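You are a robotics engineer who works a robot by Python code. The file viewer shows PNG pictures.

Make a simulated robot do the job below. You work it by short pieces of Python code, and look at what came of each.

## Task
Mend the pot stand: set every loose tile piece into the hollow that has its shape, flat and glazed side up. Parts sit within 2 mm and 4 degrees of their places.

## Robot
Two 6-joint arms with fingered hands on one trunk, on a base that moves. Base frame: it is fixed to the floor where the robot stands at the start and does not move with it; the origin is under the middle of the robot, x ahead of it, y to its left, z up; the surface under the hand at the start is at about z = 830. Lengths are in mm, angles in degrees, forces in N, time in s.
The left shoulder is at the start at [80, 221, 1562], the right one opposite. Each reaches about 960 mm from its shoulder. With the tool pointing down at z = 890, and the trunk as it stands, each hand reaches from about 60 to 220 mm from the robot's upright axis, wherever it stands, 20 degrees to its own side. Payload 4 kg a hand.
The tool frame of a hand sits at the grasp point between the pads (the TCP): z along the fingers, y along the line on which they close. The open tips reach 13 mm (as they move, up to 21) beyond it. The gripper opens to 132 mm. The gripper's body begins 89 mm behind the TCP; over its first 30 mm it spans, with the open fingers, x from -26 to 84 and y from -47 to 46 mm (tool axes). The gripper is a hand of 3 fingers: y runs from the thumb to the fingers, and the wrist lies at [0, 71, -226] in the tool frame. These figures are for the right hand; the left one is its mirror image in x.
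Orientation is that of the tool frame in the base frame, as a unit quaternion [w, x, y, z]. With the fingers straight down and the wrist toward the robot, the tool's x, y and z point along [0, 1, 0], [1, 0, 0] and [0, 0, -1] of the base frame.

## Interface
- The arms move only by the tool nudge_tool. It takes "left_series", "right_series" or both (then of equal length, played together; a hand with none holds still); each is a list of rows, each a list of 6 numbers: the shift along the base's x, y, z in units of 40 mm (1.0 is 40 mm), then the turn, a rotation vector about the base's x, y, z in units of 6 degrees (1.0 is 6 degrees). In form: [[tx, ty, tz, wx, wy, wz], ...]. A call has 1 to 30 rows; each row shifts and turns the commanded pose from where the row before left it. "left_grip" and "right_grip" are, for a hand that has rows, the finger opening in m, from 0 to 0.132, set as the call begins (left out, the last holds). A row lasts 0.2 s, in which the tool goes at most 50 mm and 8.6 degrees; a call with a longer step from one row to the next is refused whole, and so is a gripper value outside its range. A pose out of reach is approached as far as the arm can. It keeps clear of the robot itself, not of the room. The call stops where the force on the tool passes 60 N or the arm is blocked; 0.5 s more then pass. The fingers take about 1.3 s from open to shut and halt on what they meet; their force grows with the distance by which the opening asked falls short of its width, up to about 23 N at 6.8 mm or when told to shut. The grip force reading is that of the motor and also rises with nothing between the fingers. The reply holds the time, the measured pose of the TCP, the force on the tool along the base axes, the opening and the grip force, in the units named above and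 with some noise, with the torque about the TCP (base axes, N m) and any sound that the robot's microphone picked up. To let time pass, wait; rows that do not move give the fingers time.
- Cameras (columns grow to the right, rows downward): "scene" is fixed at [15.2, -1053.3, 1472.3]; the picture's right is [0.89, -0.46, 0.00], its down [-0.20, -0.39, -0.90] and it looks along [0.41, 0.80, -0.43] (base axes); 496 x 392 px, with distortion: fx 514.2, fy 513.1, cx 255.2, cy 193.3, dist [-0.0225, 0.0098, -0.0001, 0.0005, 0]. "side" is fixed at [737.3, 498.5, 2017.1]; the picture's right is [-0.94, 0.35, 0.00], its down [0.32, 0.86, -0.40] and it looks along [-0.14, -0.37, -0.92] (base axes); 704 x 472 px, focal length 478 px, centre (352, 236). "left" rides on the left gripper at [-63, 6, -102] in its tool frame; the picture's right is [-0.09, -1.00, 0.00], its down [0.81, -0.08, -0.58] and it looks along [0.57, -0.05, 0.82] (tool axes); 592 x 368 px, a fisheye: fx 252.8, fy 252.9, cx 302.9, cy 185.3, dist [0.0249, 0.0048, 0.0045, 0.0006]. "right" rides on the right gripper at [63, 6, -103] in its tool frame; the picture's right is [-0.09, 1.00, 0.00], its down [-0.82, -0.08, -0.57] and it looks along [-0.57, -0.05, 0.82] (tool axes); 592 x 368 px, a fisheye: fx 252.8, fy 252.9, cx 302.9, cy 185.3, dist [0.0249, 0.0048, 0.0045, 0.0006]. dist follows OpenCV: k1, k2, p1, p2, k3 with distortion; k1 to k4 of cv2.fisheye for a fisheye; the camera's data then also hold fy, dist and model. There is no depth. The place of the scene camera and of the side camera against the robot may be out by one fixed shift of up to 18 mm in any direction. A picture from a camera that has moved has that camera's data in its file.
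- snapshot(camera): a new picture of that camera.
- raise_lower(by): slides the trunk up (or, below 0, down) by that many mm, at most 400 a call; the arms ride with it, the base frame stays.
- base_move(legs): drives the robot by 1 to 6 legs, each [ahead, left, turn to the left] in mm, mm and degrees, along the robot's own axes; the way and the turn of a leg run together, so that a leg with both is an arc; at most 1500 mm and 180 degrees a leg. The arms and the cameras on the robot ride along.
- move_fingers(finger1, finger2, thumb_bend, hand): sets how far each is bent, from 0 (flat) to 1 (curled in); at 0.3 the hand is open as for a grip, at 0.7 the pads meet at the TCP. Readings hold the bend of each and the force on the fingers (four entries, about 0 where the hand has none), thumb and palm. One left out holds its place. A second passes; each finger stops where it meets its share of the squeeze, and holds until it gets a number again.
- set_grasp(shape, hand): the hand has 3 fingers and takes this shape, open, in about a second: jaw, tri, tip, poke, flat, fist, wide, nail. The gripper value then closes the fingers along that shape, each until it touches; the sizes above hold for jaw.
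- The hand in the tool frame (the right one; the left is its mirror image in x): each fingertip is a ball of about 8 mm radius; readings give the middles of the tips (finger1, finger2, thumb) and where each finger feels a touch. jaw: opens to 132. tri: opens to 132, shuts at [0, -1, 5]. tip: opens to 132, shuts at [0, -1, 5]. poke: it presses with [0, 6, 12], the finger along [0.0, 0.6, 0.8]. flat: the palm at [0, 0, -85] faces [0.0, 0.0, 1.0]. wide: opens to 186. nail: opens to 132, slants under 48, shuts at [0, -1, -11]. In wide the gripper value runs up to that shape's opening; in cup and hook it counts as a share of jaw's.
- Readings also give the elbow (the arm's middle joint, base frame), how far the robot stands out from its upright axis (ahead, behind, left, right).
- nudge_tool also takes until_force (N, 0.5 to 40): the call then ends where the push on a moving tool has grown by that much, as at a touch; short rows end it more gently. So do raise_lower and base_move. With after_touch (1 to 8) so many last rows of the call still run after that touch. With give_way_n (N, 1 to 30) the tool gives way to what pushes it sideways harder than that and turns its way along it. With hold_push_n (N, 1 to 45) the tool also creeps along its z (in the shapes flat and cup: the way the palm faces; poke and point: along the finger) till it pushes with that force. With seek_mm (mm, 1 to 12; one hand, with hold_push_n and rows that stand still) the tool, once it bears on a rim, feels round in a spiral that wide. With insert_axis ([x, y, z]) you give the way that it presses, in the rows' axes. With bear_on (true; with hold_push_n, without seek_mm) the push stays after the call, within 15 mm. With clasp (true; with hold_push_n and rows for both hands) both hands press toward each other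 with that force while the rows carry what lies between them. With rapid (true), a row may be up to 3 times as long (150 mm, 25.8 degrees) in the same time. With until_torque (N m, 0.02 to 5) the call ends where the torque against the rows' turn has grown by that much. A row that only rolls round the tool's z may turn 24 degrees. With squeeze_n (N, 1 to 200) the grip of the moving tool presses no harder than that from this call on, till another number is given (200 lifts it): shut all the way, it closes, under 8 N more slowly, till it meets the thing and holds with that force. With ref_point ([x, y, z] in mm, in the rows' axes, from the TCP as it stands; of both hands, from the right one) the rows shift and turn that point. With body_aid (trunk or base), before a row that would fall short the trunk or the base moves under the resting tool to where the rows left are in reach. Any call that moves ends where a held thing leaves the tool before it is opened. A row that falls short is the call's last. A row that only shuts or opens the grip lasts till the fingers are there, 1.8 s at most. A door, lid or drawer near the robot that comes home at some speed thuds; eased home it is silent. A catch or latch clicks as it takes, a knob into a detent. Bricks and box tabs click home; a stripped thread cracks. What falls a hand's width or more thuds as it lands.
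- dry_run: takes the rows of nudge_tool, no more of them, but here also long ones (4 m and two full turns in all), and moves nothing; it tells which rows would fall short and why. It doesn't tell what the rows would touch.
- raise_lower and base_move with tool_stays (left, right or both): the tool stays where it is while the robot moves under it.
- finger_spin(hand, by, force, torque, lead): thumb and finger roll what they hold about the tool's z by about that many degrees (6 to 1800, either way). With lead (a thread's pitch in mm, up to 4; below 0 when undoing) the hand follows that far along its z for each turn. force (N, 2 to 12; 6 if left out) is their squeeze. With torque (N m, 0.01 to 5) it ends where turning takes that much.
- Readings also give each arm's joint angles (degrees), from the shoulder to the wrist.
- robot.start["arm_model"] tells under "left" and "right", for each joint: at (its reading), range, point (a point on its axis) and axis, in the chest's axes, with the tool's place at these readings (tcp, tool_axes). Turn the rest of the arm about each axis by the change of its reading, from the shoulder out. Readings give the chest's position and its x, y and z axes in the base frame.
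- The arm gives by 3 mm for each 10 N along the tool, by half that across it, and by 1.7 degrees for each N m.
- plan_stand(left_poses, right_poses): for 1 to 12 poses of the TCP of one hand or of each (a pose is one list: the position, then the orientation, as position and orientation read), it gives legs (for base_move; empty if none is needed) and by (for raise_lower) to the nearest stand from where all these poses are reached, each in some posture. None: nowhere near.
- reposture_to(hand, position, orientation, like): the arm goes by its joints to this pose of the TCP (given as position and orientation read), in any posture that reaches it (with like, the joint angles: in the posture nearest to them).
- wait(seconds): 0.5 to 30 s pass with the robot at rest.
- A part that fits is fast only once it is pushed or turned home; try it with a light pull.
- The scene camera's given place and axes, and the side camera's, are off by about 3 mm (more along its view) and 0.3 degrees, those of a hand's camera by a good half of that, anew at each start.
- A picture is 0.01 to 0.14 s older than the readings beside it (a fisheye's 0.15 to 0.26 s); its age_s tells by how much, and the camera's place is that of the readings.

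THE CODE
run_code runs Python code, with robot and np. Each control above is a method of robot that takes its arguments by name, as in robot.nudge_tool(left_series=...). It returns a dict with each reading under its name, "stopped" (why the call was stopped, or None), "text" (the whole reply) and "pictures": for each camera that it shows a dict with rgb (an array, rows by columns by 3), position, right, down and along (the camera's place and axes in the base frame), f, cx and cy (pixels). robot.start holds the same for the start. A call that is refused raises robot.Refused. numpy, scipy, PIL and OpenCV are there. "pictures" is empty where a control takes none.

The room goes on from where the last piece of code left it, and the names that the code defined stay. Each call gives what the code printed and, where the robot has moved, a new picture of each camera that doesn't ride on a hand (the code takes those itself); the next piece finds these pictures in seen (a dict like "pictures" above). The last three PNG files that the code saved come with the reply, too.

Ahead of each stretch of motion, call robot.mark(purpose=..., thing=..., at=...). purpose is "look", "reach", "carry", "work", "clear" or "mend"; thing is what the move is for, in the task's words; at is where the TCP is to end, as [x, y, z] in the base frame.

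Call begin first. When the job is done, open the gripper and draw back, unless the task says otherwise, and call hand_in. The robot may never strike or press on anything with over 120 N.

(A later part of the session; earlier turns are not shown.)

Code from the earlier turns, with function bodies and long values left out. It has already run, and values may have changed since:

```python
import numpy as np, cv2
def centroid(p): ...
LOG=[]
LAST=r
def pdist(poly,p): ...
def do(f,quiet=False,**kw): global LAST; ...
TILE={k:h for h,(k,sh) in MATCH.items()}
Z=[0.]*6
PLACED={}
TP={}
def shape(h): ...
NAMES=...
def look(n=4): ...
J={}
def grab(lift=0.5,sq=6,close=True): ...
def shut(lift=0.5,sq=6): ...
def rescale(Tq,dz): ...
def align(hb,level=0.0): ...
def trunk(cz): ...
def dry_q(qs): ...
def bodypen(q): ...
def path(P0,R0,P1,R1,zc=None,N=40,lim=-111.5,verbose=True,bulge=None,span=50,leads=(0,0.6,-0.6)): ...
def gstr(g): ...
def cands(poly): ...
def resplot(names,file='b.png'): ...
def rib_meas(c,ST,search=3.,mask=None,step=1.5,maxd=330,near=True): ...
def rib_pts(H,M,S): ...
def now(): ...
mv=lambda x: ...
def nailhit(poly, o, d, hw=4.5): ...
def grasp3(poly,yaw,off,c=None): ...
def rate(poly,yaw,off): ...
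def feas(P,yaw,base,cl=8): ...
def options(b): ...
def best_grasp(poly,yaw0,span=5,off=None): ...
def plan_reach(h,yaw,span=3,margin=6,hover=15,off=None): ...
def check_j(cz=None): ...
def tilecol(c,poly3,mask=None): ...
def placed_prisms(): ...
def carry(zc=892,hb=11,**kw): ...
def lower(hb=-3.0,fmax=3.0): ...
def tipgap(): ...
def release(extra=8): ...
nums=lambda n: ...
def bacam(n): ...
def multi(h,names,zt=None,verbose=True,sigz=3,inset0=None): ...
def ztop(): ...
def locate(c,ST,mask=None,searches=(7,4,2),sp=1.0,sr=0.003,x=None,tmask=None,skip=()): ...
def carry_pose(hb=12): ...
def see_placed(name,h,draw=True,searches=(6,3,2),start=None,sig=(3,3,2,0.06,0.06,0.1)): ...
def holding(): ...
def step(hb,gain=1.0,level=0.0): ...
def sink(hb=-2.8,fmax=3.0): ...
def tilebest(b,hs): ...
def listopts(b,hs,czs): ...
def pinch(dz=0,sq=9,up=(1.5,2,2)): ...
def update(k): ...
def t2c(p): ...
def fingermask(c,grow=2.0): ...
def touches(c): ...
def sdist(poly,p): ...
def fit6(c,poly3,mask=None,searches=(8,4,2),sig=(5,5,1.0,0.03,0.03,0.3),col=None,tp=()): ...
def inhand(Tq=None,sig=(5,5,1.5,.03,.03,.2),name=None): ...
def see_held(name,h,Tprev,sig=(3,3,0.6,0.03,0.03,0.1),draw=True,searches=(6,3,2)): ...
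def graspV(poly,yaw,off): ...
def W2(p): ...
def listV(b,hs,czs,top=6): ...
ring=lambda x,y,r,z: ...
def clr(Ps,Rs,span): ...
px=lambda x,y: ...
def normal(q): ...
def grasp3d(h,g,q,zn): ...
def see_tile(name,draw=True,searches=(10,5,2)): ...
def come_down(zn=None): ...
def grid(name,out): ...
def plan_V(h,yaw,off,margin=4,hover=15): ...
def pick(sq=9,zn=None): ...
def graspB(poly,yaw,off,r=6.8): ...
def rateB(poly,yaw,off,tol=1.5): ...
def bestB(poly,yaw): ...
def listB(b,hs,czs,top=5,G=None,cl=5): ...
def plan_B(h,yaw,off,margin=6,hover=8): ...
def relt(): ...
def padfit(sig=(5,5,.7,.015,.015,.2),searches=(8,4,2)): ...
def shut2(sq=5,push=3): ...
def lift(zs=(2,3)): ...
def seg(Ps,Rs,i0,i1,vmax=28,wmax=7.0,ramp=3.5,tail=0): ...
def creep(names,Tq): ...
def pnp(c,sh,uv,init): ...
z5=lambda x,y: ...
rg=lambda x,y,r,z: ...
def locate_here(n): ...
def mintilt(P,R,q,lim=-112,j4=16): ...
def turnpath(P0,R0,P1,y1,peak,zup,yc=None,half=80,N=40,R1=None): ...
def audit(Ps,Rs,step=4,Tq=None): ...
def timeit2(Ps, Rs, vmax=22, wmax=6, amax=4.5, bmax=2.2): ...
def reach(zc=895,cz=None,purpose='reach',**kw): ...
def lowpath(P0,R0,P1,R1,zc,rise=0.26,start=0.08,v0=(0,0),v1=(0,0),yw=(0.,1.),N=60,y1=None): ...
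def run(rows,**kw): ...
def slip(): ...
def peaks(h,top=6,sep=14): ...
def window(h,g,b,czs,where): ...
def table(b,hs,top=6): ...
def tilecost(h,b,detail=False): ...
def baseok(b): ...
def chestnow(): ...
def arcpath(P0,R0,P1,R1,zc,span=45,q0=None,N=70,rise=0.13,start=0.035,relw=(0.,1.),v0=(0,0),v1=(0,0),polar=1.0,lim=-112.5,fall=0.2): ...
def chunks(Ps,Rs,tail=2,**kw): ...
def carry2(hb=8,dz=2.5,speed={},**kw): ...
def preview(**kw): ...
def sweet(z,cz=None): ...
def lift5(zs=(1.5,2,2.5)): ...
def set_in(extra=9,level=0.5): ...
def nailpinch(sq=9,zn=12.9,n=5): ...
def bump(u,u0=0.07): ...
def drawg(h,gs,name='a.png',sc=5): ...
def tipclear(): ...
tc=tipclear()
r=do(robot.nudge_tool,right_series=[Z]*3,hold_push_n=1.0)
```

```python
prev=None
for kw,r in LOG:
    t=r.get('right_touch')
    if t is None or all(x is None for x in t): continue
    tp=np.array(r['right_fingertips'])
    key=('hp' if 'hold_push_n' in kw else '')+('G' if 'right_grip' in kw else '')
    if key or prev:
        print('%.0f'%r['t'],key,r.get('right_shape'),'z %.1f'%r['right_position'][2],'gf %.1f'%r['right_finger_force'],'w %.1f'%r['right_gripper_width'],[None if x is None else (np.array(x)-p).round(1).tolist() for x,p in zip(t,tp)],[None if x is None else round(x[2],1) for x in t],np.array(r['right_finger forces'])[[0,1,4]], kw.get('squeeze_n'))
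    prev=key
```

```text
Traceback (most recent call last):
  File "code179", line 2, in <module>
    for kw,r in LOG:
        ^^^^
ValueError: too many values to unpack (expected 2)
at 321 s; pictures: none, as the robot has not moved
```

```python
prev=None
for e in LOG:
    if not (isinstance(e,tuple) and len(e)==2): continue
    kw,r=e
    t=r.get('right_touch')
    if t is None or all(x is None for x in t): continue
    tp=np.array(r['right_fingertips'])
    key=('hp' if 'hold_push_n' in kw else '')+('G' if 'right_grip' in kw else '')
    if key or prev:
        print('%.0f'%r['t'],key,r.get('right_shape'),'z %.1f'%r['right_position'][2],'gf %.1f'%r['right_finger_force'],'w %.1f'%r['right_gripper_width'],[None if x is None else (np.array(x)-p).round(1).tolist() for x,p in zip(t,tp)],[None if x is None else round(x[2],1) for x in t],np.array(r['right_finger forces'])[[0,1,4]], kw.get('squeeze_n'))
    prev=key
```

```text
16 G tip z 853.8 gf 5.5 w 31.2 [[-0.3, -8.3, 1.4], [-0.2, -6.3, 1.0], [-0.1, 8.3, 2.6]] [6.4, 5.9, 6.7] [2.7 2.8 5.3] 6
17  tip z 869.9 gf 5.2 w 31.2 [[-0.1, -5.6, -0.4], [0.9, -6.3, 0.0], [0.3, 5.6, 1.8]] [5.4, 4.9, 5.9] [3.2 3.2 6. ] None
38 G tip z 843.6 gf 5.9 w 17.5 [[-1.3, -7.1, 0.1], [-0.8, -5.2, 1.5], [-1.8, 5.1, 1.3]] [5.8, 6.9, 5.0] [2.8 4.6 6.8] 6
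42  tip z 876.9 gf 5.4 w 17.5 [[-1.3, -7.3, 1.0], [-0.8, -6.9, 0.4], [-2.5, 5.4, 2.3]] [6.7, 5.8, 6.0] [2.5 3.5 5.4] None
61 G tip z 853.4 gf 7.2 w 41.1 [[-5.4, -3.1, 2.4], [4.2, -3.7, 1.3], [-1.1, 7.1, 1.5]] [7.3, 6.1, 5.6] [2.8 4.7 6.9] 7
65  tip z 894.6 gf 6.9 w 40.4 [[-6.3, -3.8, 2.0], [2.8, -5.4, 1.2], [0.4, 5.8, 3.6]] [6.6, 5.8, 7.7] [2.6 4.4 5.6] None
77 G tip z 866.1 gf 7.8 w 39.2 [[-0.8, -6.5, 2.2], [-0.6, -6.9, 1.5], [0.3, 5.7, 2.4]] [6.3, 6.5, 5.8] [3.7 2.4 5.8] 8
78  tip z 875.4 gf 8.0 w 33.4 [[-3.7, -6.1, 1.6], [-2.4, -6.4, 1.3], [-5.6, -0.7, 9.9]] [5.8, 6.2, 13.0] [2.4 2.2 4.9] None
92 G tip z 858.0 gf 7.0 w 23.5 [[0.5, -1.9, 8.9], [1.0, -1.8, 7.2], [-2.8, -1.7, 9.1]] [13.0, 11.4, 12.3] [2.2 4.7 3.2] 7
93  tip z 861.8 gf 6.6 w 22.2 [[0.7, -1.8, 8.6], [0.3, -2.5, 9.0], [-0.1, -1.0, 11.5]] [12.7, 13.2, 13.6] [1.5 1.4 2.7] None
113 G tip z 862.1 gf 9.3 w 31.5 [[3.4, -2.4, 9.2], [4.2, 0.1, 8.3], [5.5, -1.8, 9.9]] [13.9, 13.8, 13.7] [3.6 2.3 5.7] 9
115  tip z 862.1 gf 9.1 w 31.7 [[4.1, -2.2, 9.0], [5.0, 0.3, 8.6], [4.4, -1.4, 10.0]] [13.7, 14.1, 13.8] [3.7 2.3 5.9] None
148 G tip z 861.2 gf 8.4 w 25.5 [[4.7, -0.1, 8.6], [4.8, -0.5, 8.0], [5.8, -0.4, 10.3]] [13.8, 13.1, 12.6] [1.9 1.8 3.5] 8
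153  tip z 883.7 gf 7.8 w 24.4 [[4.3, -0.6, 8.4], [5.2, -1.8, 8.2], [5.6, -0.8, 11.2]] [13.6, 13.3, 13.5] [1.8 1.7 3.4] None
165 G tip z 859.2 gf 8.0 w 32.4 [[3.3, -0.7, 7.3], [5.0, -1.4, 8.3], [4.7, -1.7, 10.0]] [12.9, 13.3, 12.3] [2.2 1.8 3.9] 8
169  tip z 884.4 gf 7.9 w 32.2 [[4.2, -0.4, 7.7], [4.4, -1.0, 7.6], [5.1, -0.3, 10.6]] [13.3, 12.6, 13.1] [2.3 1.6 3.7] None
183 G tip z 855.3 gf 8.0 w 47.9 [[-4.2, -0.5, 9.1], [4.0, -1.4, 8.1], [-2.9, -2.0, 8.8]] [14.4, 13.2, 13.2] [2.6 2.5 5.1] 8
189  tip z 843.6 gf 0.0 w 79.9 [None, [-1.6, 2.1, 8.5], None] [None, 13.5, None] [0.  1.1 0. ] None
192 hpG tip z 843.7 gf 5.0 w 64.2 [[-2.2, -4.4, 3.2], [-0.6, -3.2, 4.1], [1.9, 7.3, 1.1]] [8.5, 9.1, 5.2] [3.7 3.6 4.4] 5
193  tip z 846.8 gf 5.1 w 64.2 [[-1.0, -6.2, 0.5], [1.6, -7.5, 0.8], [1.9, 6.6, 0.9]] [5.8, 5.3, 5.0] [2.5 2.  4.3] None
202 hpG tip z 844.8 gf 6.8 w 62.9 [[-0.9, -4.5, 1.5], [-1.5, -2.7, 2.6], [3.2, 6.8, 2.0]] [7.1, 8.0, 5.4] [4.2 4.5 6.9] 7
203  tip z 850.2 gf 6.8 w 62.9 [[-0.8, -5.4, 0.4], [0.4, -5.4, 0.1], [2.6, 5.9, 1.0]] [6.0, 5.5, 4.4] [3.6 3.1 6.4] None
221 G tip z 844.2 gf 0.1 w 71.0 [[1.5, -0.4, 7.9], None, None] [13.2, None, None] [0.7 0.  0.1] None
223 hpG tip z 844.2 gf 5.1 w 48.7 [[-5.5, -3.3, 1.4], [4.4, -5.5, 0.8], [-0.5, 5.6, 3.3]] [6.4, 5.6, 7.0] [2.1 3.  6.1] 5
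224  tip z 848.5 gf 5.1 w 48.7 [[-5.3, -3.0, 0.6], [3.7, -4.9, 1.2], [-0.2, 6.8, 1.3]] [5.6, 6.0, 5.0] [1.9 2.7 4.6] None
245 G tip z 852.8 gf 8.6 w 33.2 [[-4.5, -1.4, 8.5], [3.6, -1.5, 9.1], [-1.4, -1.6, 10.7]] [14.0, 13.4, 13.2] [2.9 3.2 6. ] 9
250  tip z 880.8 gf 8.6 w 33.1 [[-4.6, -1.7, 8.6], [4.4, -0.8, 8.6], [-1.7, -2.0, 10.8]] [14.1, 12.9, 13.3] [3.  3.3 5.6] None
268 G tip z 856.4 gf 5.4 w 37.5 [[-1.1, -5.0, 5.1], [-0.7, -4.4, 3.1], [0.1, 2.4, 6.2]] [10.3, 9.1, 9.7] [1.5 1.7 3.6] 9
270 hp tip z 858.1 gf 9.0 w 33.0 [[-2.4, -1.3, 8.4], [-0.9, -1.6, 8.2], [-5.0, -1.7, 10.5]] [13.0, 12.9, 13.2] [2.9 3.7 5.1] None
271  tip z 864.3 gf 8.8 w 33.1 [[-4.8, -1.7, 7.0], [-2.5, -0.3, 8.0], [-4.7, -0.7, 10.8]] [13.0, 13.0, 13.5] [2.4 2.8 4.9] None
293 hpG tip z 860.1 gf 9.3 w 36.5 [[-2.8, 0.3, 9.3], [-0.4, 0.0, 8.8], [-2.7, -1.2, 11.3]] [13.6, 14.4, 14.1] [3.8 3.7 5.9] 9
294  tip z 865.0 gf 8.7 w 36.1 [[-3.2, -0.6, 9.8], [-0.4, 0.0, 8.7], [-3.3, -1.3, 10.9]] [14.1, 14.3, 13.7] [3.7 3.4 6. ] None
320 hpG tip z 855.8 gf 0.0 w 41.8 [[-4.7, -3.8, 4.1], None, [0.1, 6.3, 6.4]] [10.1, None, 10.4] [2.8 0.  1.3] 9
321 hp tip z 858.8 gf 5.7 w 36.3 [[-4.8, -2.9, 6.6], [4.5, -2.5, 6.0], [-0.1, 1.2, 6.8]] [11.9, 11.3, 11.0] [2.9 0.7 2.3] None
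at 321 s; pictures: none, as the robot has not moved
```

```python
r=do(robot.nudge_tool,right_series=[Z]*4,hold_push_n=1.0); relt(); print('   meanF',r.get('right_mean force'))
inhand(sig=(4,4,1.5,.01,.01,.2))
print(J['Tq'].round(1))
```

```text
t 322.8 stop None p [542.8, 229.0, 859.0] q [-0.001, 0.95, -0.313, 0.003] F [0.8, -0.6, 2.2] w 33.6 gf 9.0
  tips [[12.6, 8.1, 4.9], [-11.4, 26.6, 5.6], [0.4, -31.9, 3.9]] ff [4.5, 3.3, 0.0, 0.0, 7.4, 0.0] touch [[6.0, 7.4, 13.7], [-7.6, 25.4, 13.3], [-2.8, -32.4, 13.1]] chest 1475.4
   rel [[-6.6, -0.7, 8.8], [3.8, -1.2, 7.7], [-3.2, -0.5, 9.2]] ff [4.5 3.3 7.4]
   meanF [0.24, -0.59, 2.13]
held d [-0.4 -0.7  0.6] [0.  0.2 0.6] top z under tips [14.  14.1 14.1] [48 78  3] mad 0.13 touch off [-0.5 -0.8 -1.4]
[[ 31.5 -30.3  14. ]
 [-70.4 -43.   14.5]
 [ -6.   27.   14.1]]
at 323 s; pictures: scene, side, c.png
```

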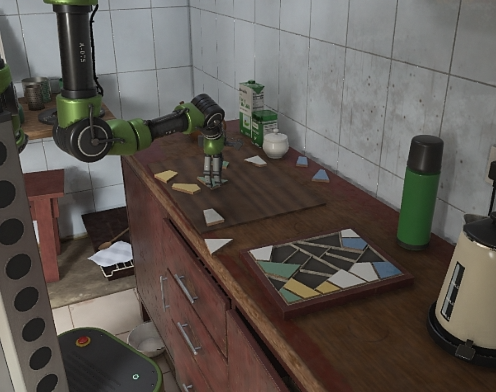

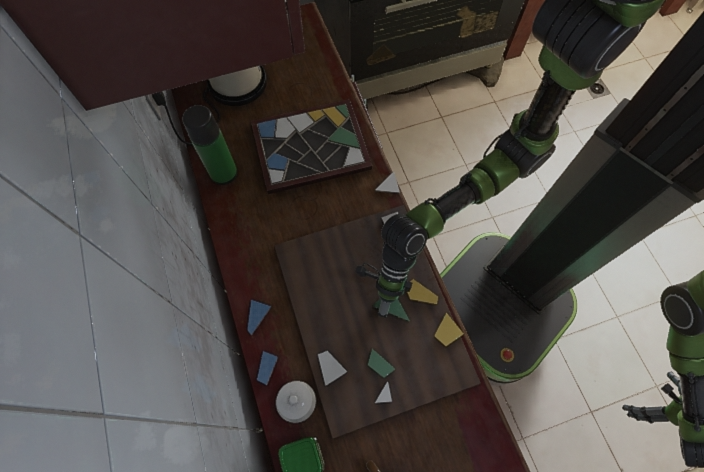

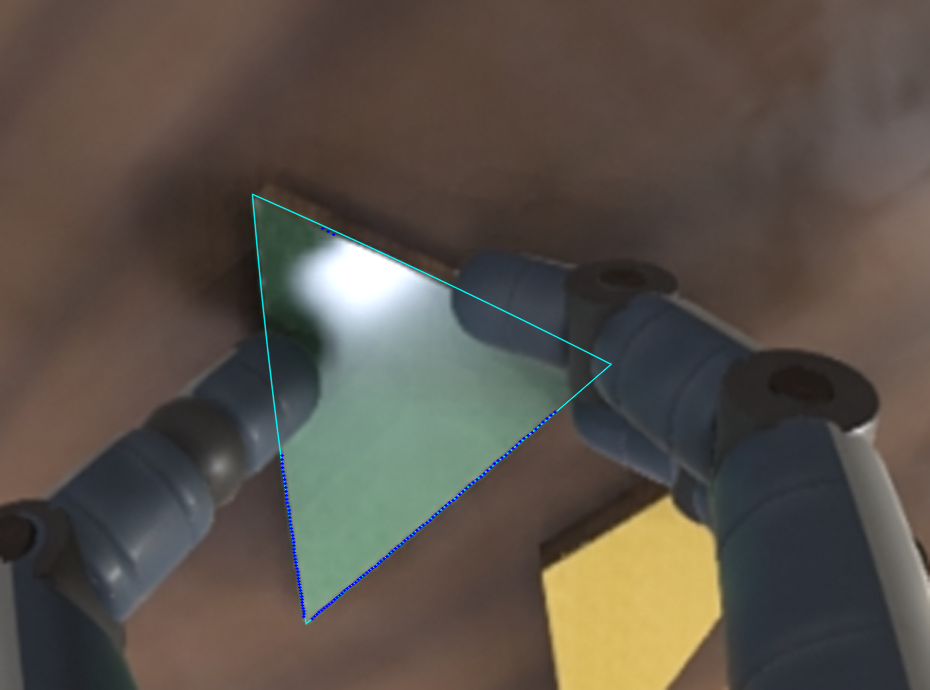

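```python
robot.mark(purpose='carry',thing=NAMES[J['k']],at=[651,-203,866])
ok=lift5(); print(J['Tq'].round(1))
```

```text
t 324.0 stop None p [540.9, 228.9, 864.7] q [0.001, 0.949, -0.314, 0.004] F [0.1, 0.5, -0.3] w 33.7 gf 6.4
  tips [[11.6, 5.0, 3.7], [-12.2, 26.0, 5.2], [0.7, -31.5, 2.3]] ff [1.5, 1.3, 0.0, 0.0, 2.2, 0.0] touch [[7.2, 3.6, 13.2], [-7.1, 26.0, 14.1], [0.7, -34.0, 13.0]] chest 1475.4
   rel [[-4.4, -1.4, 9.5], [5.1, 0.0, 8.9], [0.0, -2.5, 10.7]] ff [1.5 1.3 2.2]
held d [-3.5  1.4  1.4] [-0.9  2.6 -6.9] top z under tips [13.8 14.7 14.8] [54 75 24] mad 0.18 touch off [0.5 0.1 0.1]
holding True
[[ 25.8 -34.5  13.6]
 [-76.8 -34.7  18.9]
 [ -4.5  27.   14.3]]
at 324 s; pictures: scene, side, c.png
```

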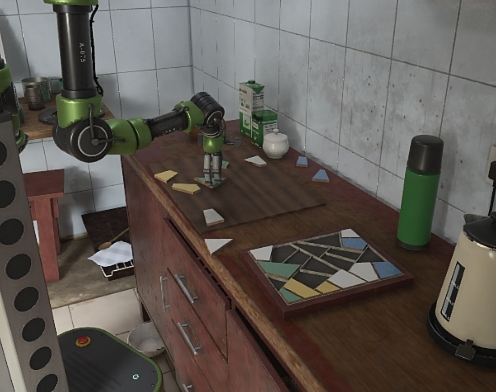

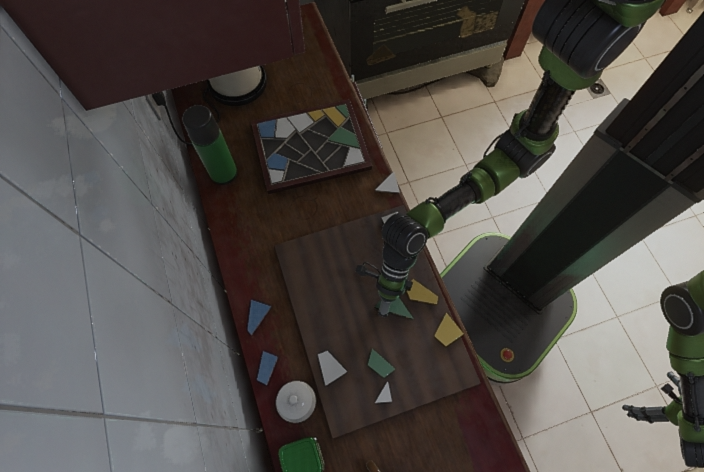

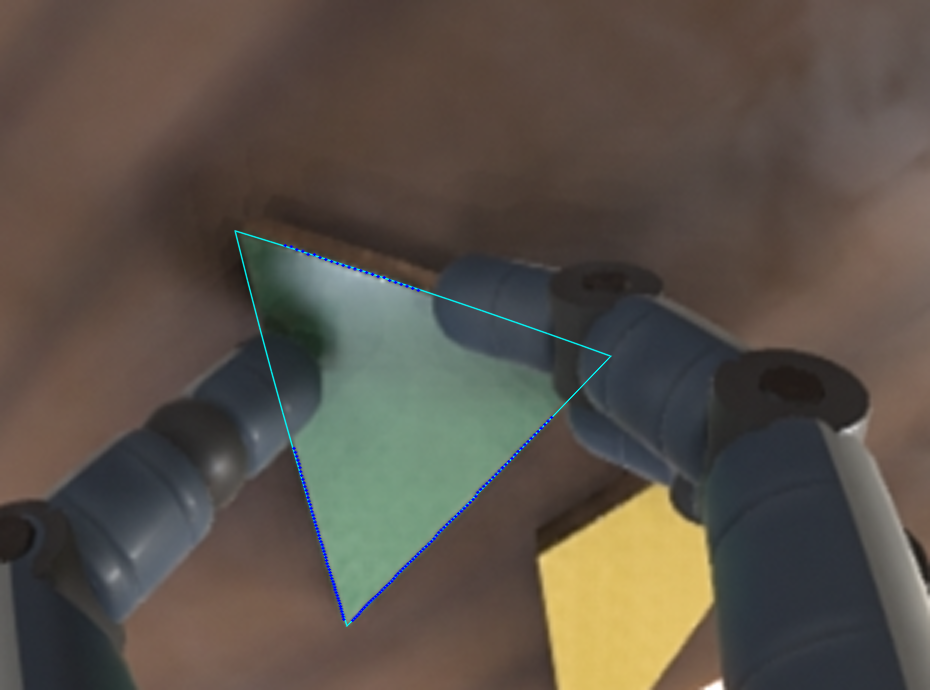

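```python
r=do(robot.wait,seconds=0.5); relt(); inhand(sig=(2,2,1.5,.02,.02,.1)); print(J['Tq'].round(1), r.get('right_mean force'))
```

```text
t 324.5 stop None p [540.9, 228.9, 864.7] q [0.001, 0.949, -0.314, 0.004] F [-0.4, 0.0, -0.6] w 33.7 gf 6.0
  tips [[11.6, 5.0, 3.7], [-12.2, 26.0, 5.2], [0.7, -31.5, 2.3]] ff [1.5, 1.3, 0.1, 0.1, 2.1, 0.0] touch [[6.7, 3.4, 12.5], [-6.6, 26.9, 14.0], [0.4, -34.1, 13.1]] chest 1475.4
   rel [[-4.9, -1.6, 8.8], [5.6, 0.9, 8.8], [-0.3, -2.6, 10.8]] ff [1.5 1.3 2.1]
held d [-0.3  0.   0.7] [-0.1  0.5  0.1] top z under tips [14.2 15.3 15.4] [54 75 25] mad 0.14 touch off [0.3 0.1 0.3]
[[ 25.5 -34.4  13.9]
 [-77.1 -34.8  20.1]
 [ -4.9  27.   14.9]] [0.14, 0.12, -0.68]
at 325 s; pictures: scene, side, c.png
```

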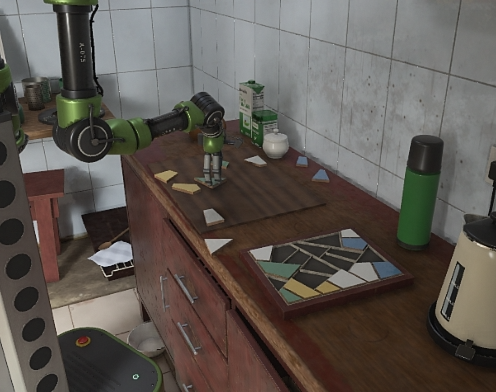

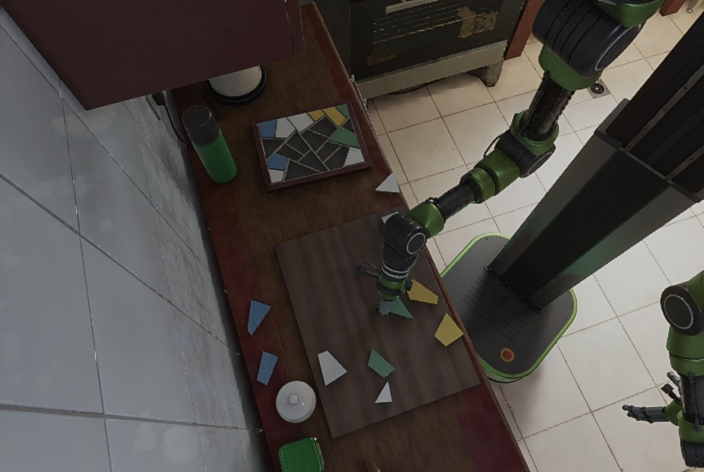

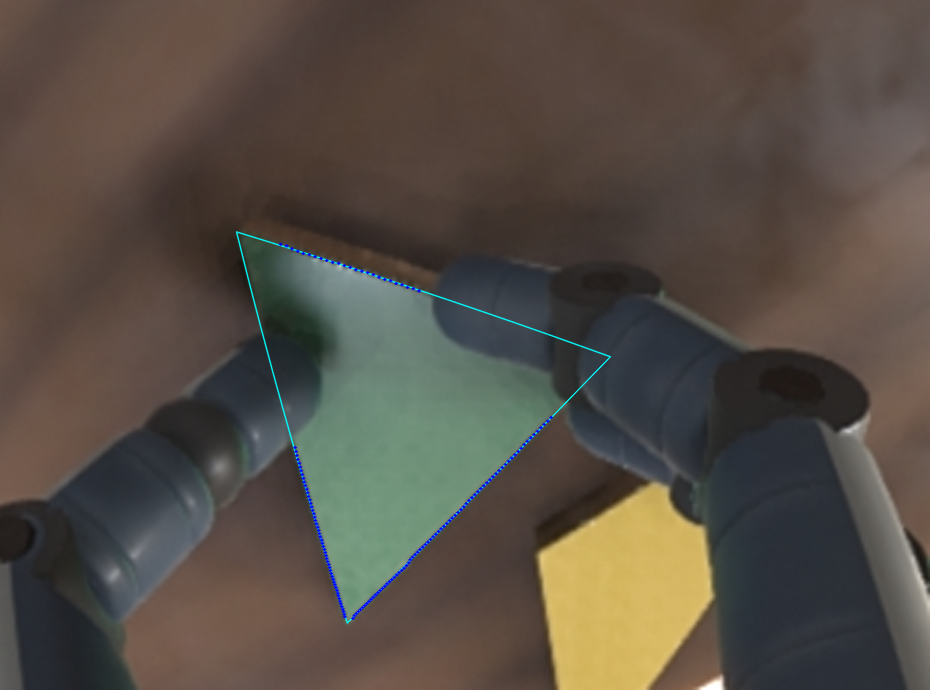

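```python
ok=lift5((1.5,2,2.5)); print(J['Tq'].round(1), LAST.get('right_mean force'))
```

```text
t 325.6 stop None p [542.3, 228.3, 870.2] q [0.001, 0.949, -0.314, 0.004] F [-0.2, 0.2, 0.3] w 33.7 gf 6.0
  tips [[11.6, 5.0, 3.7], [-12.2, 26.0, 5.2], [-0.4, -30.6, 3.0]] ff [1.8, 1.5, 0.1, 0.0, 2.1, 0.0] touch [[6.7, 2.9, 12.7], [-6.9, 26.3, 14.4], [5.7, -34.7, 13.5]] chest 1475.4
   rel [[-4.9, -2.1, 9.0], [5.3, 0.3, 9.2], [6.1, -4.1, 10.5]] ff [1.8 1.5 2.1]
held d [-0.1 -0.1  1.9] [-1.3  3.1 -0.3] top z under tips [14.  16.  16.7] [53 74 24] mad 0.20 touch off [0.4 0.  0.6]
holding True
[[ 25.1 -34.8  13.9]
 [-77.  -34.5  25.6]
 [ -4.9  26.7  15.1]] [-0.41, -0.03, -0.85]
at 326 s; pictures: scene, side, c.png
```

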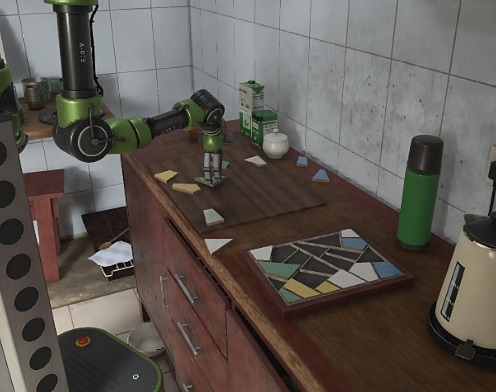

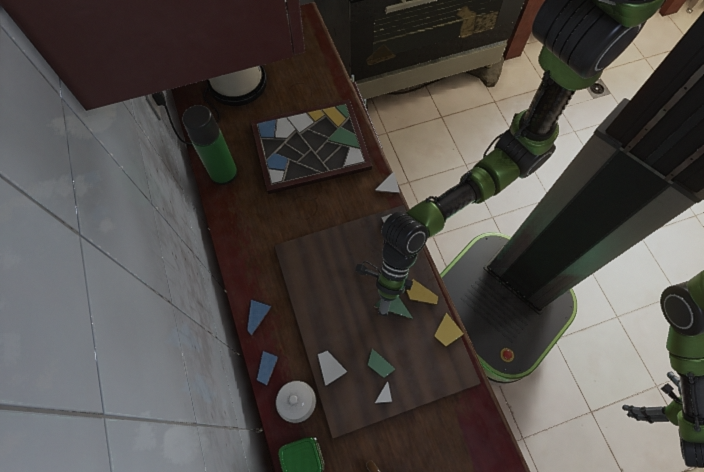

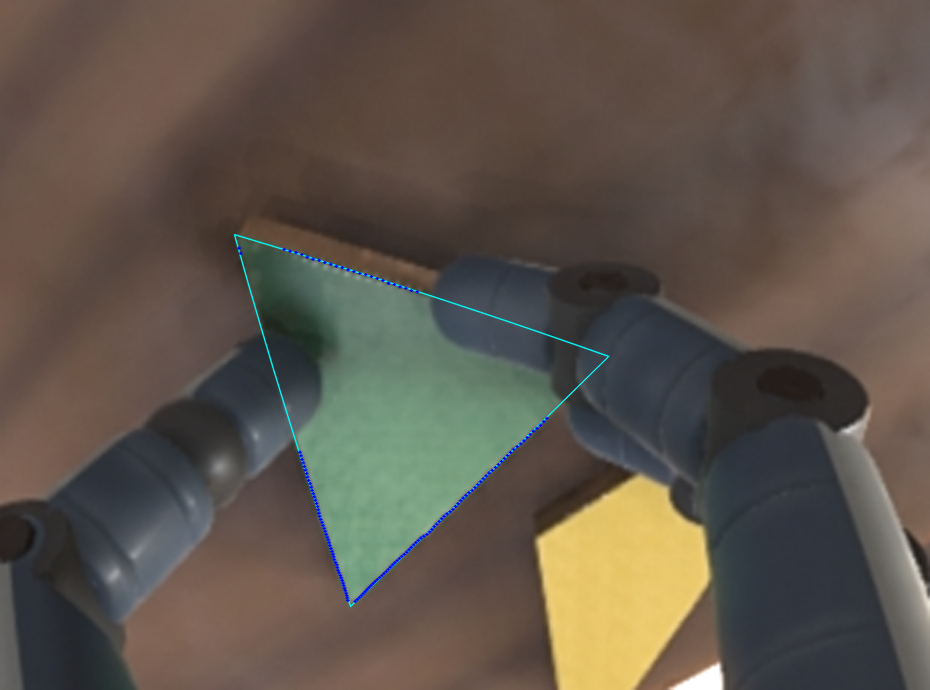

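```python
robot.mark(purpose='mend',thing=NAMES[J['k']],at=[542,228,861])
r=do(robot.nudge_tool,right_series=[[0,0,-z/40,0,0,0] for z in (3,3.5,2.7,1.5)]+[Z],until_force=3)
inhand(sig=(2,2,2,.08,.08,.1))
P,R=now(); TP['gT']=(J['Tq']@R.T+P)[:,:2]
r=do(robot.nudge_tool,right_series=[Z,Z,[0,0,1.5/40,0,0,0],[0,0,1.5/40,0,0,0],Z,Z],right_grip=0.056)
q,m=see_tile(look()); print(J['Tq'].round(1),q.round(1))
```

```text
t 327.1 stop stopped in row 5 (right hand): the held thing left the tool; p [541.8, 228.5, 861.1] q [0.001, 0.949, -0.314, 0.004] F [-0.4, -0.7, 1.8] w 21.3 gf 0.0
  tips [[11.7, 2.9, 5.3], [-11.9, 20.8, 4.3], [0.9, -25.3, 3.3]] ff [0.0, 1.8, 0.1, 0.0, 0.1, 0.0] touch [None, [-10.8, 20.2, 14.0], None] chest 1475.4
  TEXT ['stopped in row 5 (right hand): the held thing left the tool; the commanded pose is now the measured one']
held d [-0.6 -1.4 -1.5] [-2.  -7.6 -1. ] top z under tips [15.9 14.2 17.7] [48 71  3] mad 0.12 touch off [-0.7]
t 328.9 stop None p [542.6, 227.8, 863.5] q [0.001, 0.949, -0.314, 0.004] F [0.8, -0.4, -0.4] w 55.9 gf 0.0
  tips [[11.2, 35.3, 5.9], [-11.9, 35.8, 6.1], [0.0, -37.2, 3.4]] ff [0.1, 0.0, 0.0, 0.0, 0.0, 0.0] touch None chest 1475.4
tile gT d [-1.   0.2 -1.3] rot [-0.  -0.  -0.6] [61 89 36] mad 0.12
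[[ 24.1 -35.5  19.3]
 [-78.6 -34.5  19. ]
 [ -5.3  26.1  19. ]] [[582.  243.3 843.7]
 [498.6 303.3 843.6]
 [521.7 211.  843.7]]
at 329 s; pictures: scene, side, c.png, a.png
```

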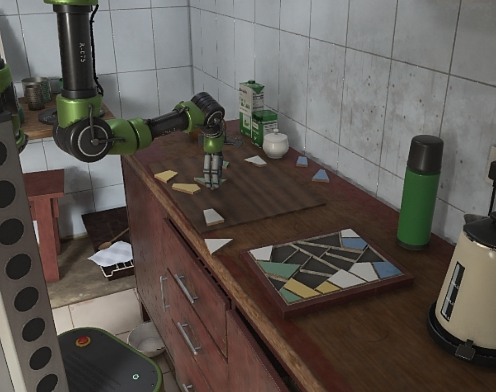

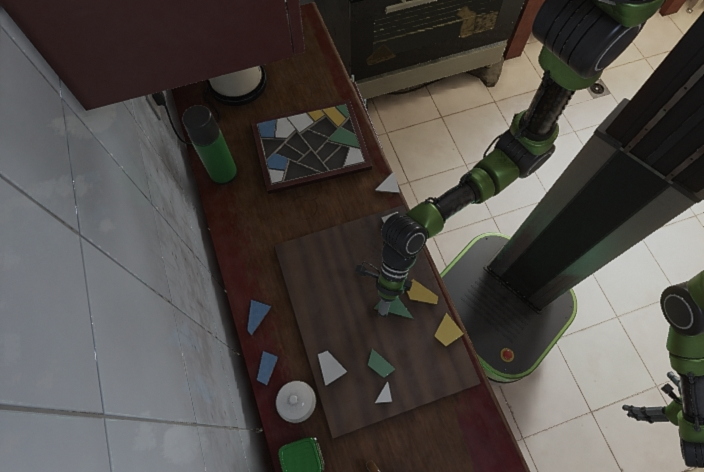

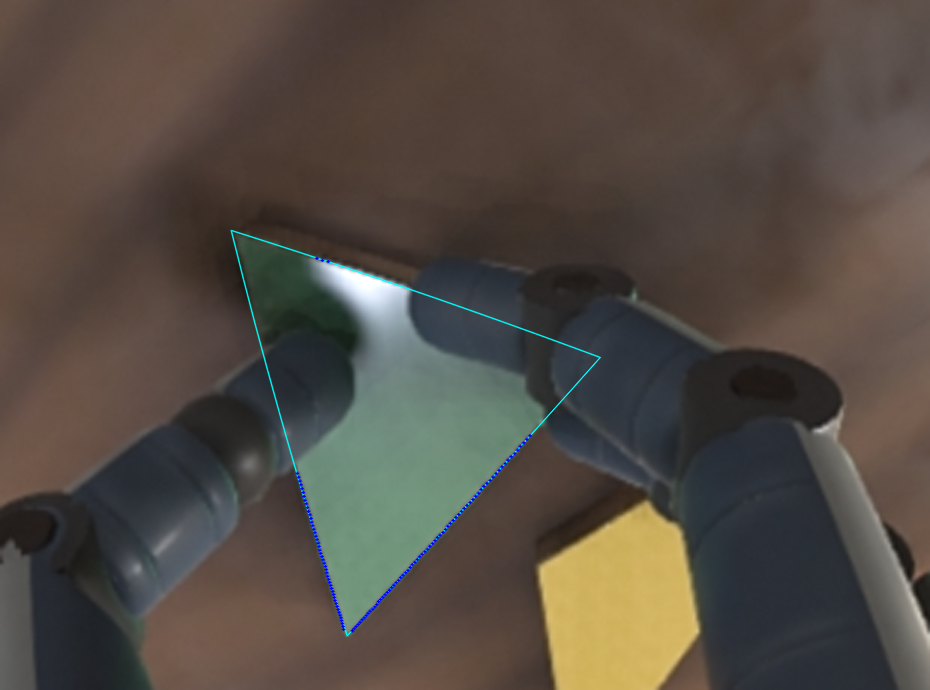

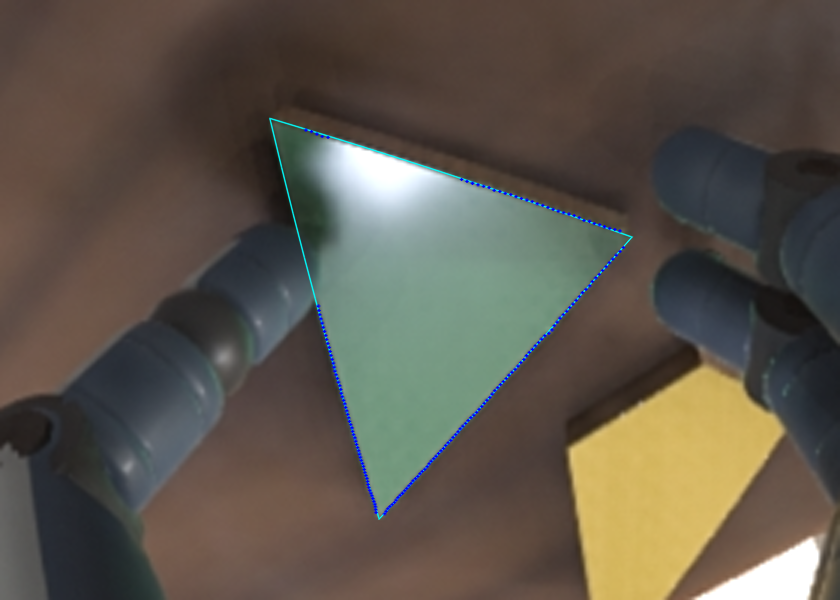

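```python
for off in (8,9,10.2,11):
    g=graspV(shape(4),-94,off); 
    if g is None: print(off,None); continue
    g['cost']=0
    P1,R=grasp3d(4,g,J['q'],13.4); T=(J['q']-P1)@R; print(off,gstr(g),T[:,:2].round(1).tolist(),centroid(T[:,:2]).round(1))
```

```text
8 yaw -94.0 off 8.0 w 57.4 ang 7 worst 7 ds 7.3 com -2.3 nang [63. 41.  1.] edges [2, 1, 0] cost 0 [[36.5, -28.7], [-66.2, -30.2], [5.6, 32.2]] [-8.  -8.9]
9 yaw -94.0 off 9.0 w 55.3 ang 5 worst 5 ds 4.4 com -3.3 nang [63. 41.  1.] edges [2, 1, 0] cost 0 [[35.5, -27.7], [-67.2, -29.2], [4.6, 33.2]] [-9.  -7.9]
10.2 yaw -94.0 off 10.2 w 52.9 ang 5 worst 5 ds 0.9 com -4.5 nang [63. 41.  1.] edges [2, 1, 0] cost 0 [[34.3, -26.5], [-68.4, -28.0], [3.4, 34.4]] [-10.2  -6.7]
11 yaw -94.0 off 11.0 w 52.7 ang 5 worst 5 ds -1.4 com -5.3 nang [63. 41.  1.] edges [2, 1, 0] cost 0 [[33.5, -26.4], [-69.2, -27.9], [2.6, 34.5]] [-11.   -6.6]
at 329 s; pictures: none, as the robot has not moved
```

```python
for yaw in (-93.2,-94.8):
    g=graspV(shape(4),yaw,9.8 if yaw>-94 else 10.4); g['cost']=0
    P1,R=grasp3d(4,g,J['q'],13.4); T=(J['q']-P1)@R; print(gstr(g),T[:,:2].round(1).tolist(),centroid(T[:,:2]).round(1))
    if abs(T[0,1]-T[1,1])<0.6: gg=g
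g=gg; d=np.array([np.cos(np.radians(g['yaw'])),np.sin(np.radians(g['yaw']))]); g['mid']=g['mid']+1.3*d
P1,R=grasp3d(4,g,J['q'],13.4); T=(J['q']-P1)@R; print(gstr(g),T[:,:2].round(1).tolist())
J['g']=g
```

```text
yaw -93.2 off 9.8 w 53.0 ang 5 worst 5 ds 1.0 com -4.1 nang [63. 42.  2.] edges [2, 1, 0] cost 0 [[35.0, -26.0], [-67.7, -28.9], [3.2, 34.5]] [-9.8 -6.8]
yaw -94.8 off 10.4 w 53.3 ang 10 worst 10 ds 1.5 com -9.9 nang [64. 40.  0.] edges [2, 1, 0] cost 0 [[33.9, -27.2], [-68.8, -27.3], [3.8, 34.1]] [-10.4  -6.8]
yaw -94.8 off 10.4 w 53.3 ang 10 worst 10 ds 1.5 com -9.9 nang [64. 40.  0.] edges [2, 1, 0] cost 0 [[33.9, -28.5], [-68.8, -28.6], [3.8, 32.8]]
at 329 s; pictures: none, as the robot has not moved
```

```python
g=graspV(shape(4),-94.3,10.0); g['cost']=0; d=np.array([np.cos(np.radians(g['yaw'])),np.sin(np.radians(g['yaw']))]); g['mid']=g['mid']+1.3*d; J['g']=g; print(gstr(g))
robot.mark(purpose='mend',thing=NAMES[J['k']],at=grasp3d(4,g,J['q'],13.6)[0].round().tolist())
ok=nailpinch(sq=9,zn=13.6); print(J['Tq'].round(1))
```

```text
yaw -94.3 off 10.0 w 53.6 ang 6 worst 6 ds 1.9 com -4.3 nang [64. 41.  0.] edges [2, 1, 0] cost 0
down d [0.2 0.6 0.6] [ 0.  -0.   0.2] z 14.17 [79 75 34] mad 0.10 ff [0.0, 0.0, 0.0, 0.1, 0.0, 0.0] z read 858.2
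t 332.2 stop None p [539.1, 238.3, 859.9] q [0.001, 0.953, -0.303, 0.006] F [-0.6, -0.8, 2.6] w 30.2 gf 7.2
  tips [[11.8, 12.3, 7.1], [-12.6, 21.6, 5.8], [-0.3, -33.4, 3.5]] ff [2.9, 0.4, 0.0, 0.0, 3.1, 0.1] touch [[7.6, 10.7, 15.1], [-7.0, 20.0, 13.9], [-2.1, -34.2, 13.6]] chest 1475.4
   rel [[-4.2, -1.6, 8.0], [5.6, -1.6, 8.1], [-1.8, -0.8, 10.1]] ff [2.9 0.4 3.1]
   meanF [-0.29, -0.92, 2.45]
held d [-1.9 -8.2  1.4] [-0.   0.3  3.4] top z under tips [15.1 15.2 15.1] [44 72  7] mad 0.17 touch off [-0.4 -0.6 -0.9]
nails engaged False
[[ 33.9 -33.2  14.9]
 [-68.6 -40.6  15.5]
 [ -0.5  25.9  15.1]]
at 332 s; pictures: scene, side, c.png
```

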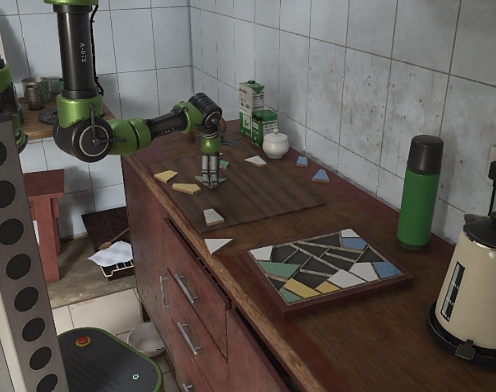

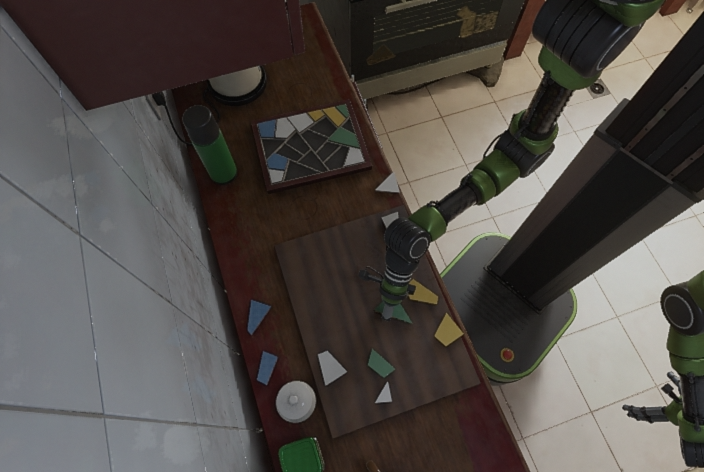

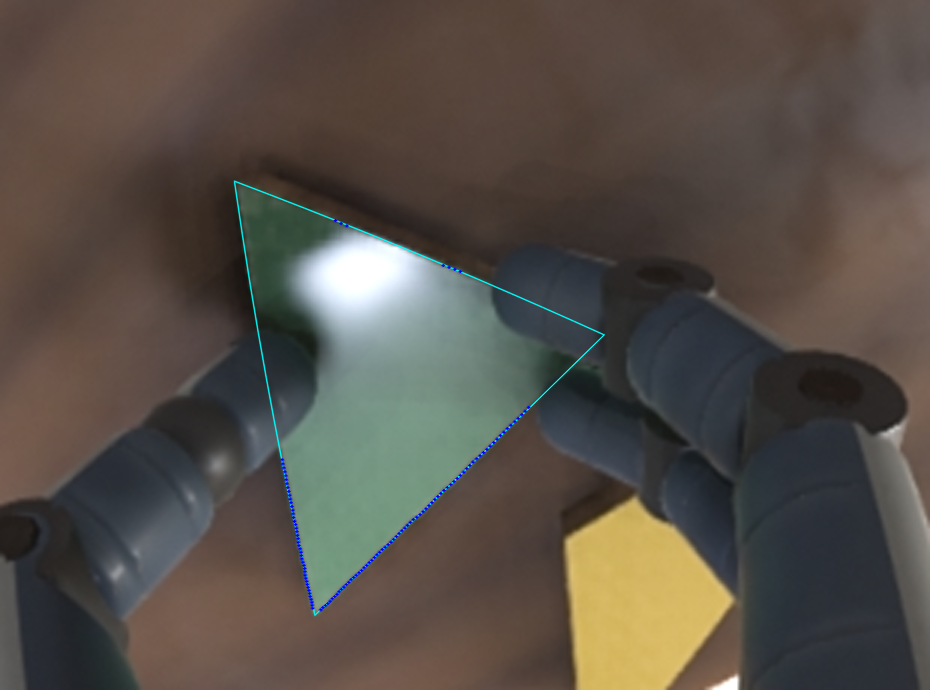

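```python
r=do(robot.nudge_tool,right_series=[Z]*3,hold_push_n=1.0); relt(); print('   meanF',r.get('right_mean force'))
inhand(sig=(4,4,1.5,.01,.01,.2))
print(J['Tq'].round(1))
```

```text
t 333.2 stop None p [537.4, 240.0, 858.9] q [0.002, 0.953, -0.303, 0.005] F [-0.2, -0.9, 0.8] w 32.7 gf 6.4
  tips [[12.3, 12.2, 6.4], [-11.7, 21.7, 4.3], [-0.3, -33.4, 3.5]] ff [5.1, 4.2, 0.0, 0.0, 7.3, 0.0] touch [[7.2, 11.8, 15.2], [-6.8, 20.8, 13.7], [-4.3, -34.4, 13.8]] chest 1475.4
   rel [[-5.1, -0.4, 8.8], [4.9, -0.9, 9.4], [-4.0, -1.0, 10.3]] ff [5.1 4.2 7.3]
   meanF [-0.01, -0.16, 0.84]
held d [-0.2 -0.6 -0.5] [0.  0.3 0.8] top z under tips [14.5 14.7 14.6] [46 74 11] mad 0.17 touch off [ 0.5 -0.3 -1.3]
[[ 33.9 -33.1  14.3]
 [-68.4 -41.9  15.3]
 [ -1.3  25.5  14.6]]
at 333 s; pictures: scene, side, c.png
```

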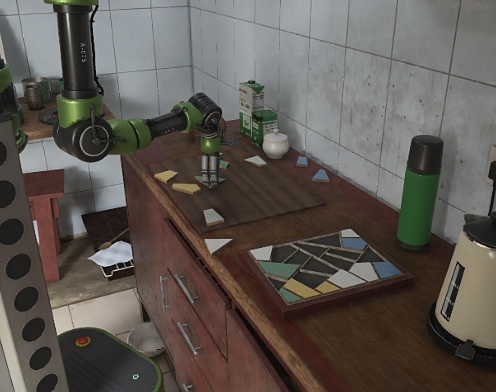

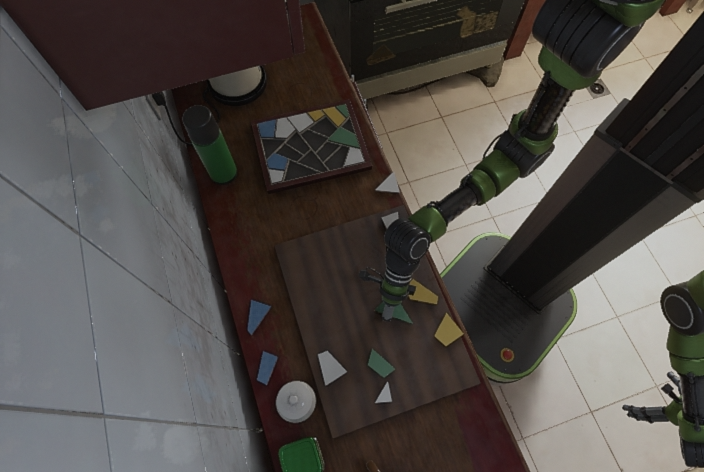

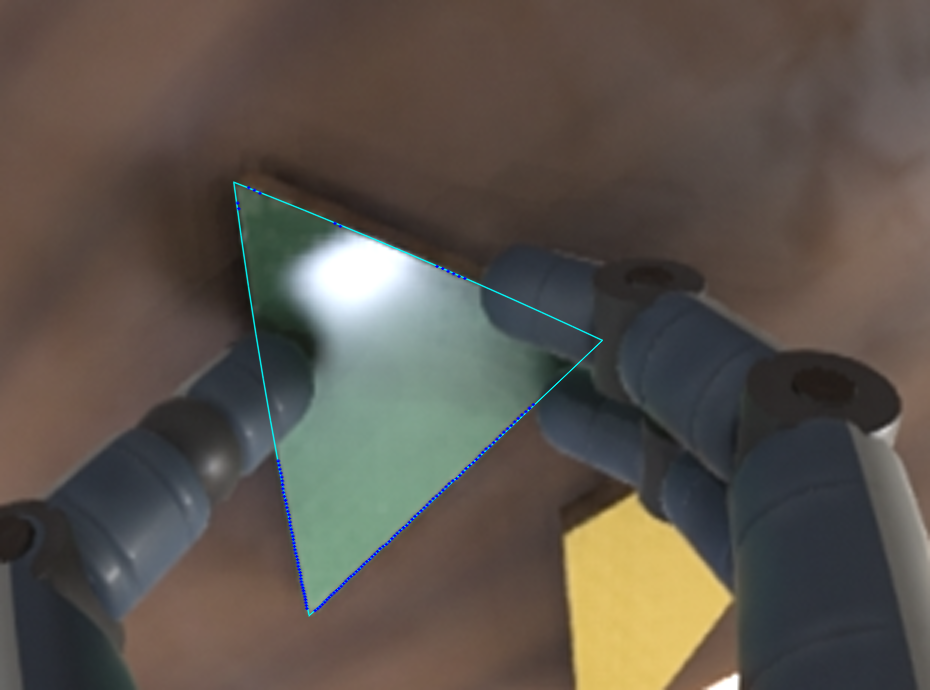

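```python
robot.mark(purpose='carry',thing=NAMES[J['k']],at=[651,-203,866])
ok=lift5(); print(J['Tq'].round(1))
```

```text
t 334.5 stop None p [537.5, 239.9, 864.1] q [0.002, 0.953, -0.303, 0.005] F [0.1, 0.4, -0.7] w 32.2 gf 6.8
  tips [[12.3, 12.2, 6.4], [-11.7, 21.7, 4.3], [-0.3, -33.4, 3.5]] ff [5.0, 3.9, 0.0, 0.0, 7.2, 0.1] touch [[6.5, 12.9, 14.2], [-7.7, 20.0, 14.0], [-3.6, -34.8, 13.7]] chest 1475.4
   rel [[-5.8, 0.7, 7.8], [4.0, -1.7, 9.7], [-3.3, -1.4, 10.2]] ff [5.  3.9 7.2]
held d [-0.  -0.  -0.1] [-0.1  0.7  0. ] top z under tips [14.1 14.6 14.4] [47 73 11] mad 0.17 touch off [ 0.5 -0.3 -0.8]
holding True
[[ 33.9 -33.1  13.7]
 [-68.4 -42.   15.9]
 [ -1.3  25.5  14.4]]
at 335 s; pictures: scene, side, c.png
```

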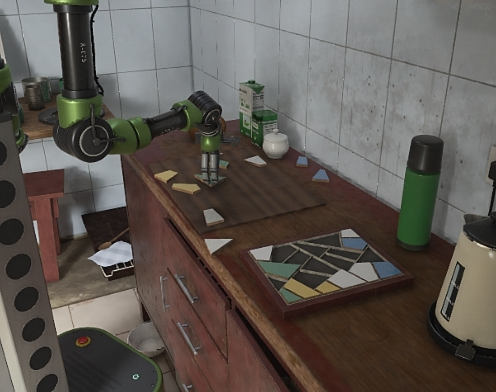

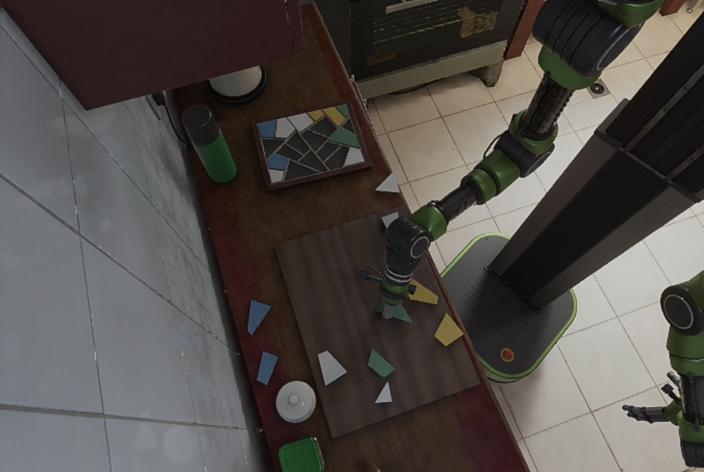

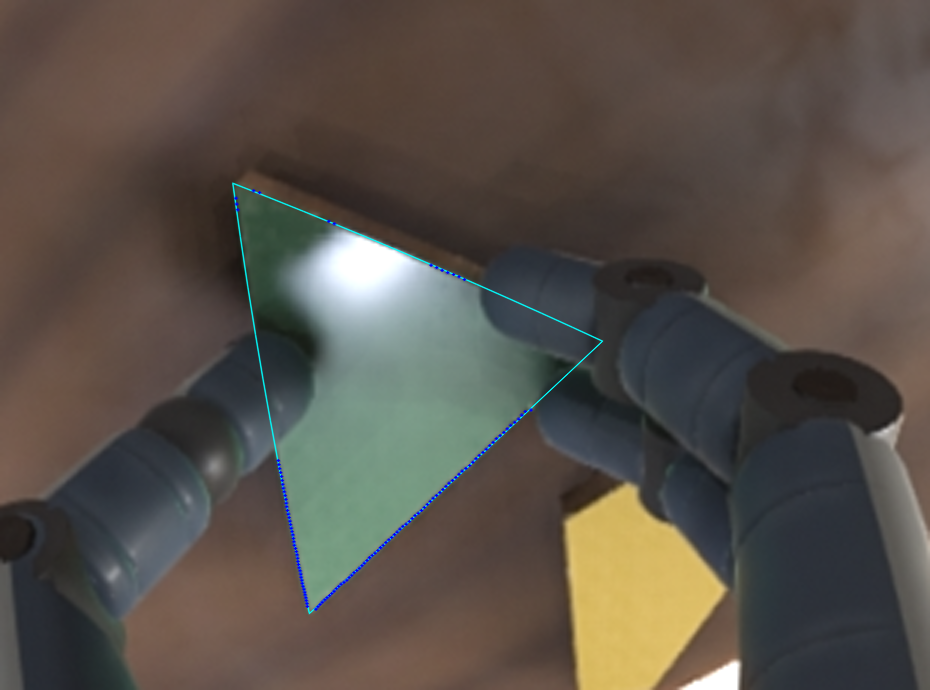

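```python
J['Tq']=rescale(J['Tq'],-0.4)
carry2(hb=8)
```

```text
arc rel -150->-56 tilt 0 err 0.0001 clear 68 at 1.00 body 0 Jmin [   7.  -11.    0.   47.   25. -108.   53.] Jmax [ 65.  35.   0. 108.  40. -63. 139.]
[21]
t 336.1 stop stopped in row 6 (right hand): the held thing left the tool; p [570.8, 206.7, 884.6] q [0.0, 0.963, -0.269, 0.001] F [0.0, 0.3, -0.1] w 12.6 gf 0.0
  tips [[12.4, 4.6, 4.8], [-11.5, 13.1, 5.0], [0.4, -22.7, 4.2]] ff [0.1, 0.0, 0.0, 0.0, 0.1, 0.0] touch None chest 1475.4
  TEXT ['stopped in row 6 (right hand): the held thing left the tool; the commanded pose is now the measured one']
Traceback (most recent call last):
  File "code192", line 2, in <module>
    carry2(hb=8)
    ~~~~~~^^^^^^
  File "code155", line 49, in carry2
    for p in parts: run(p)
                    ~~~^^^
  File "code150", line 10, in run
    if r['stopped']: raise RuntimeError('stopped')
                     ^^^^^^^^^^^^^^^^^^^^^^^^^^^^^
RuntimeError: stopped
at 336 s; pictures: scene, side
```

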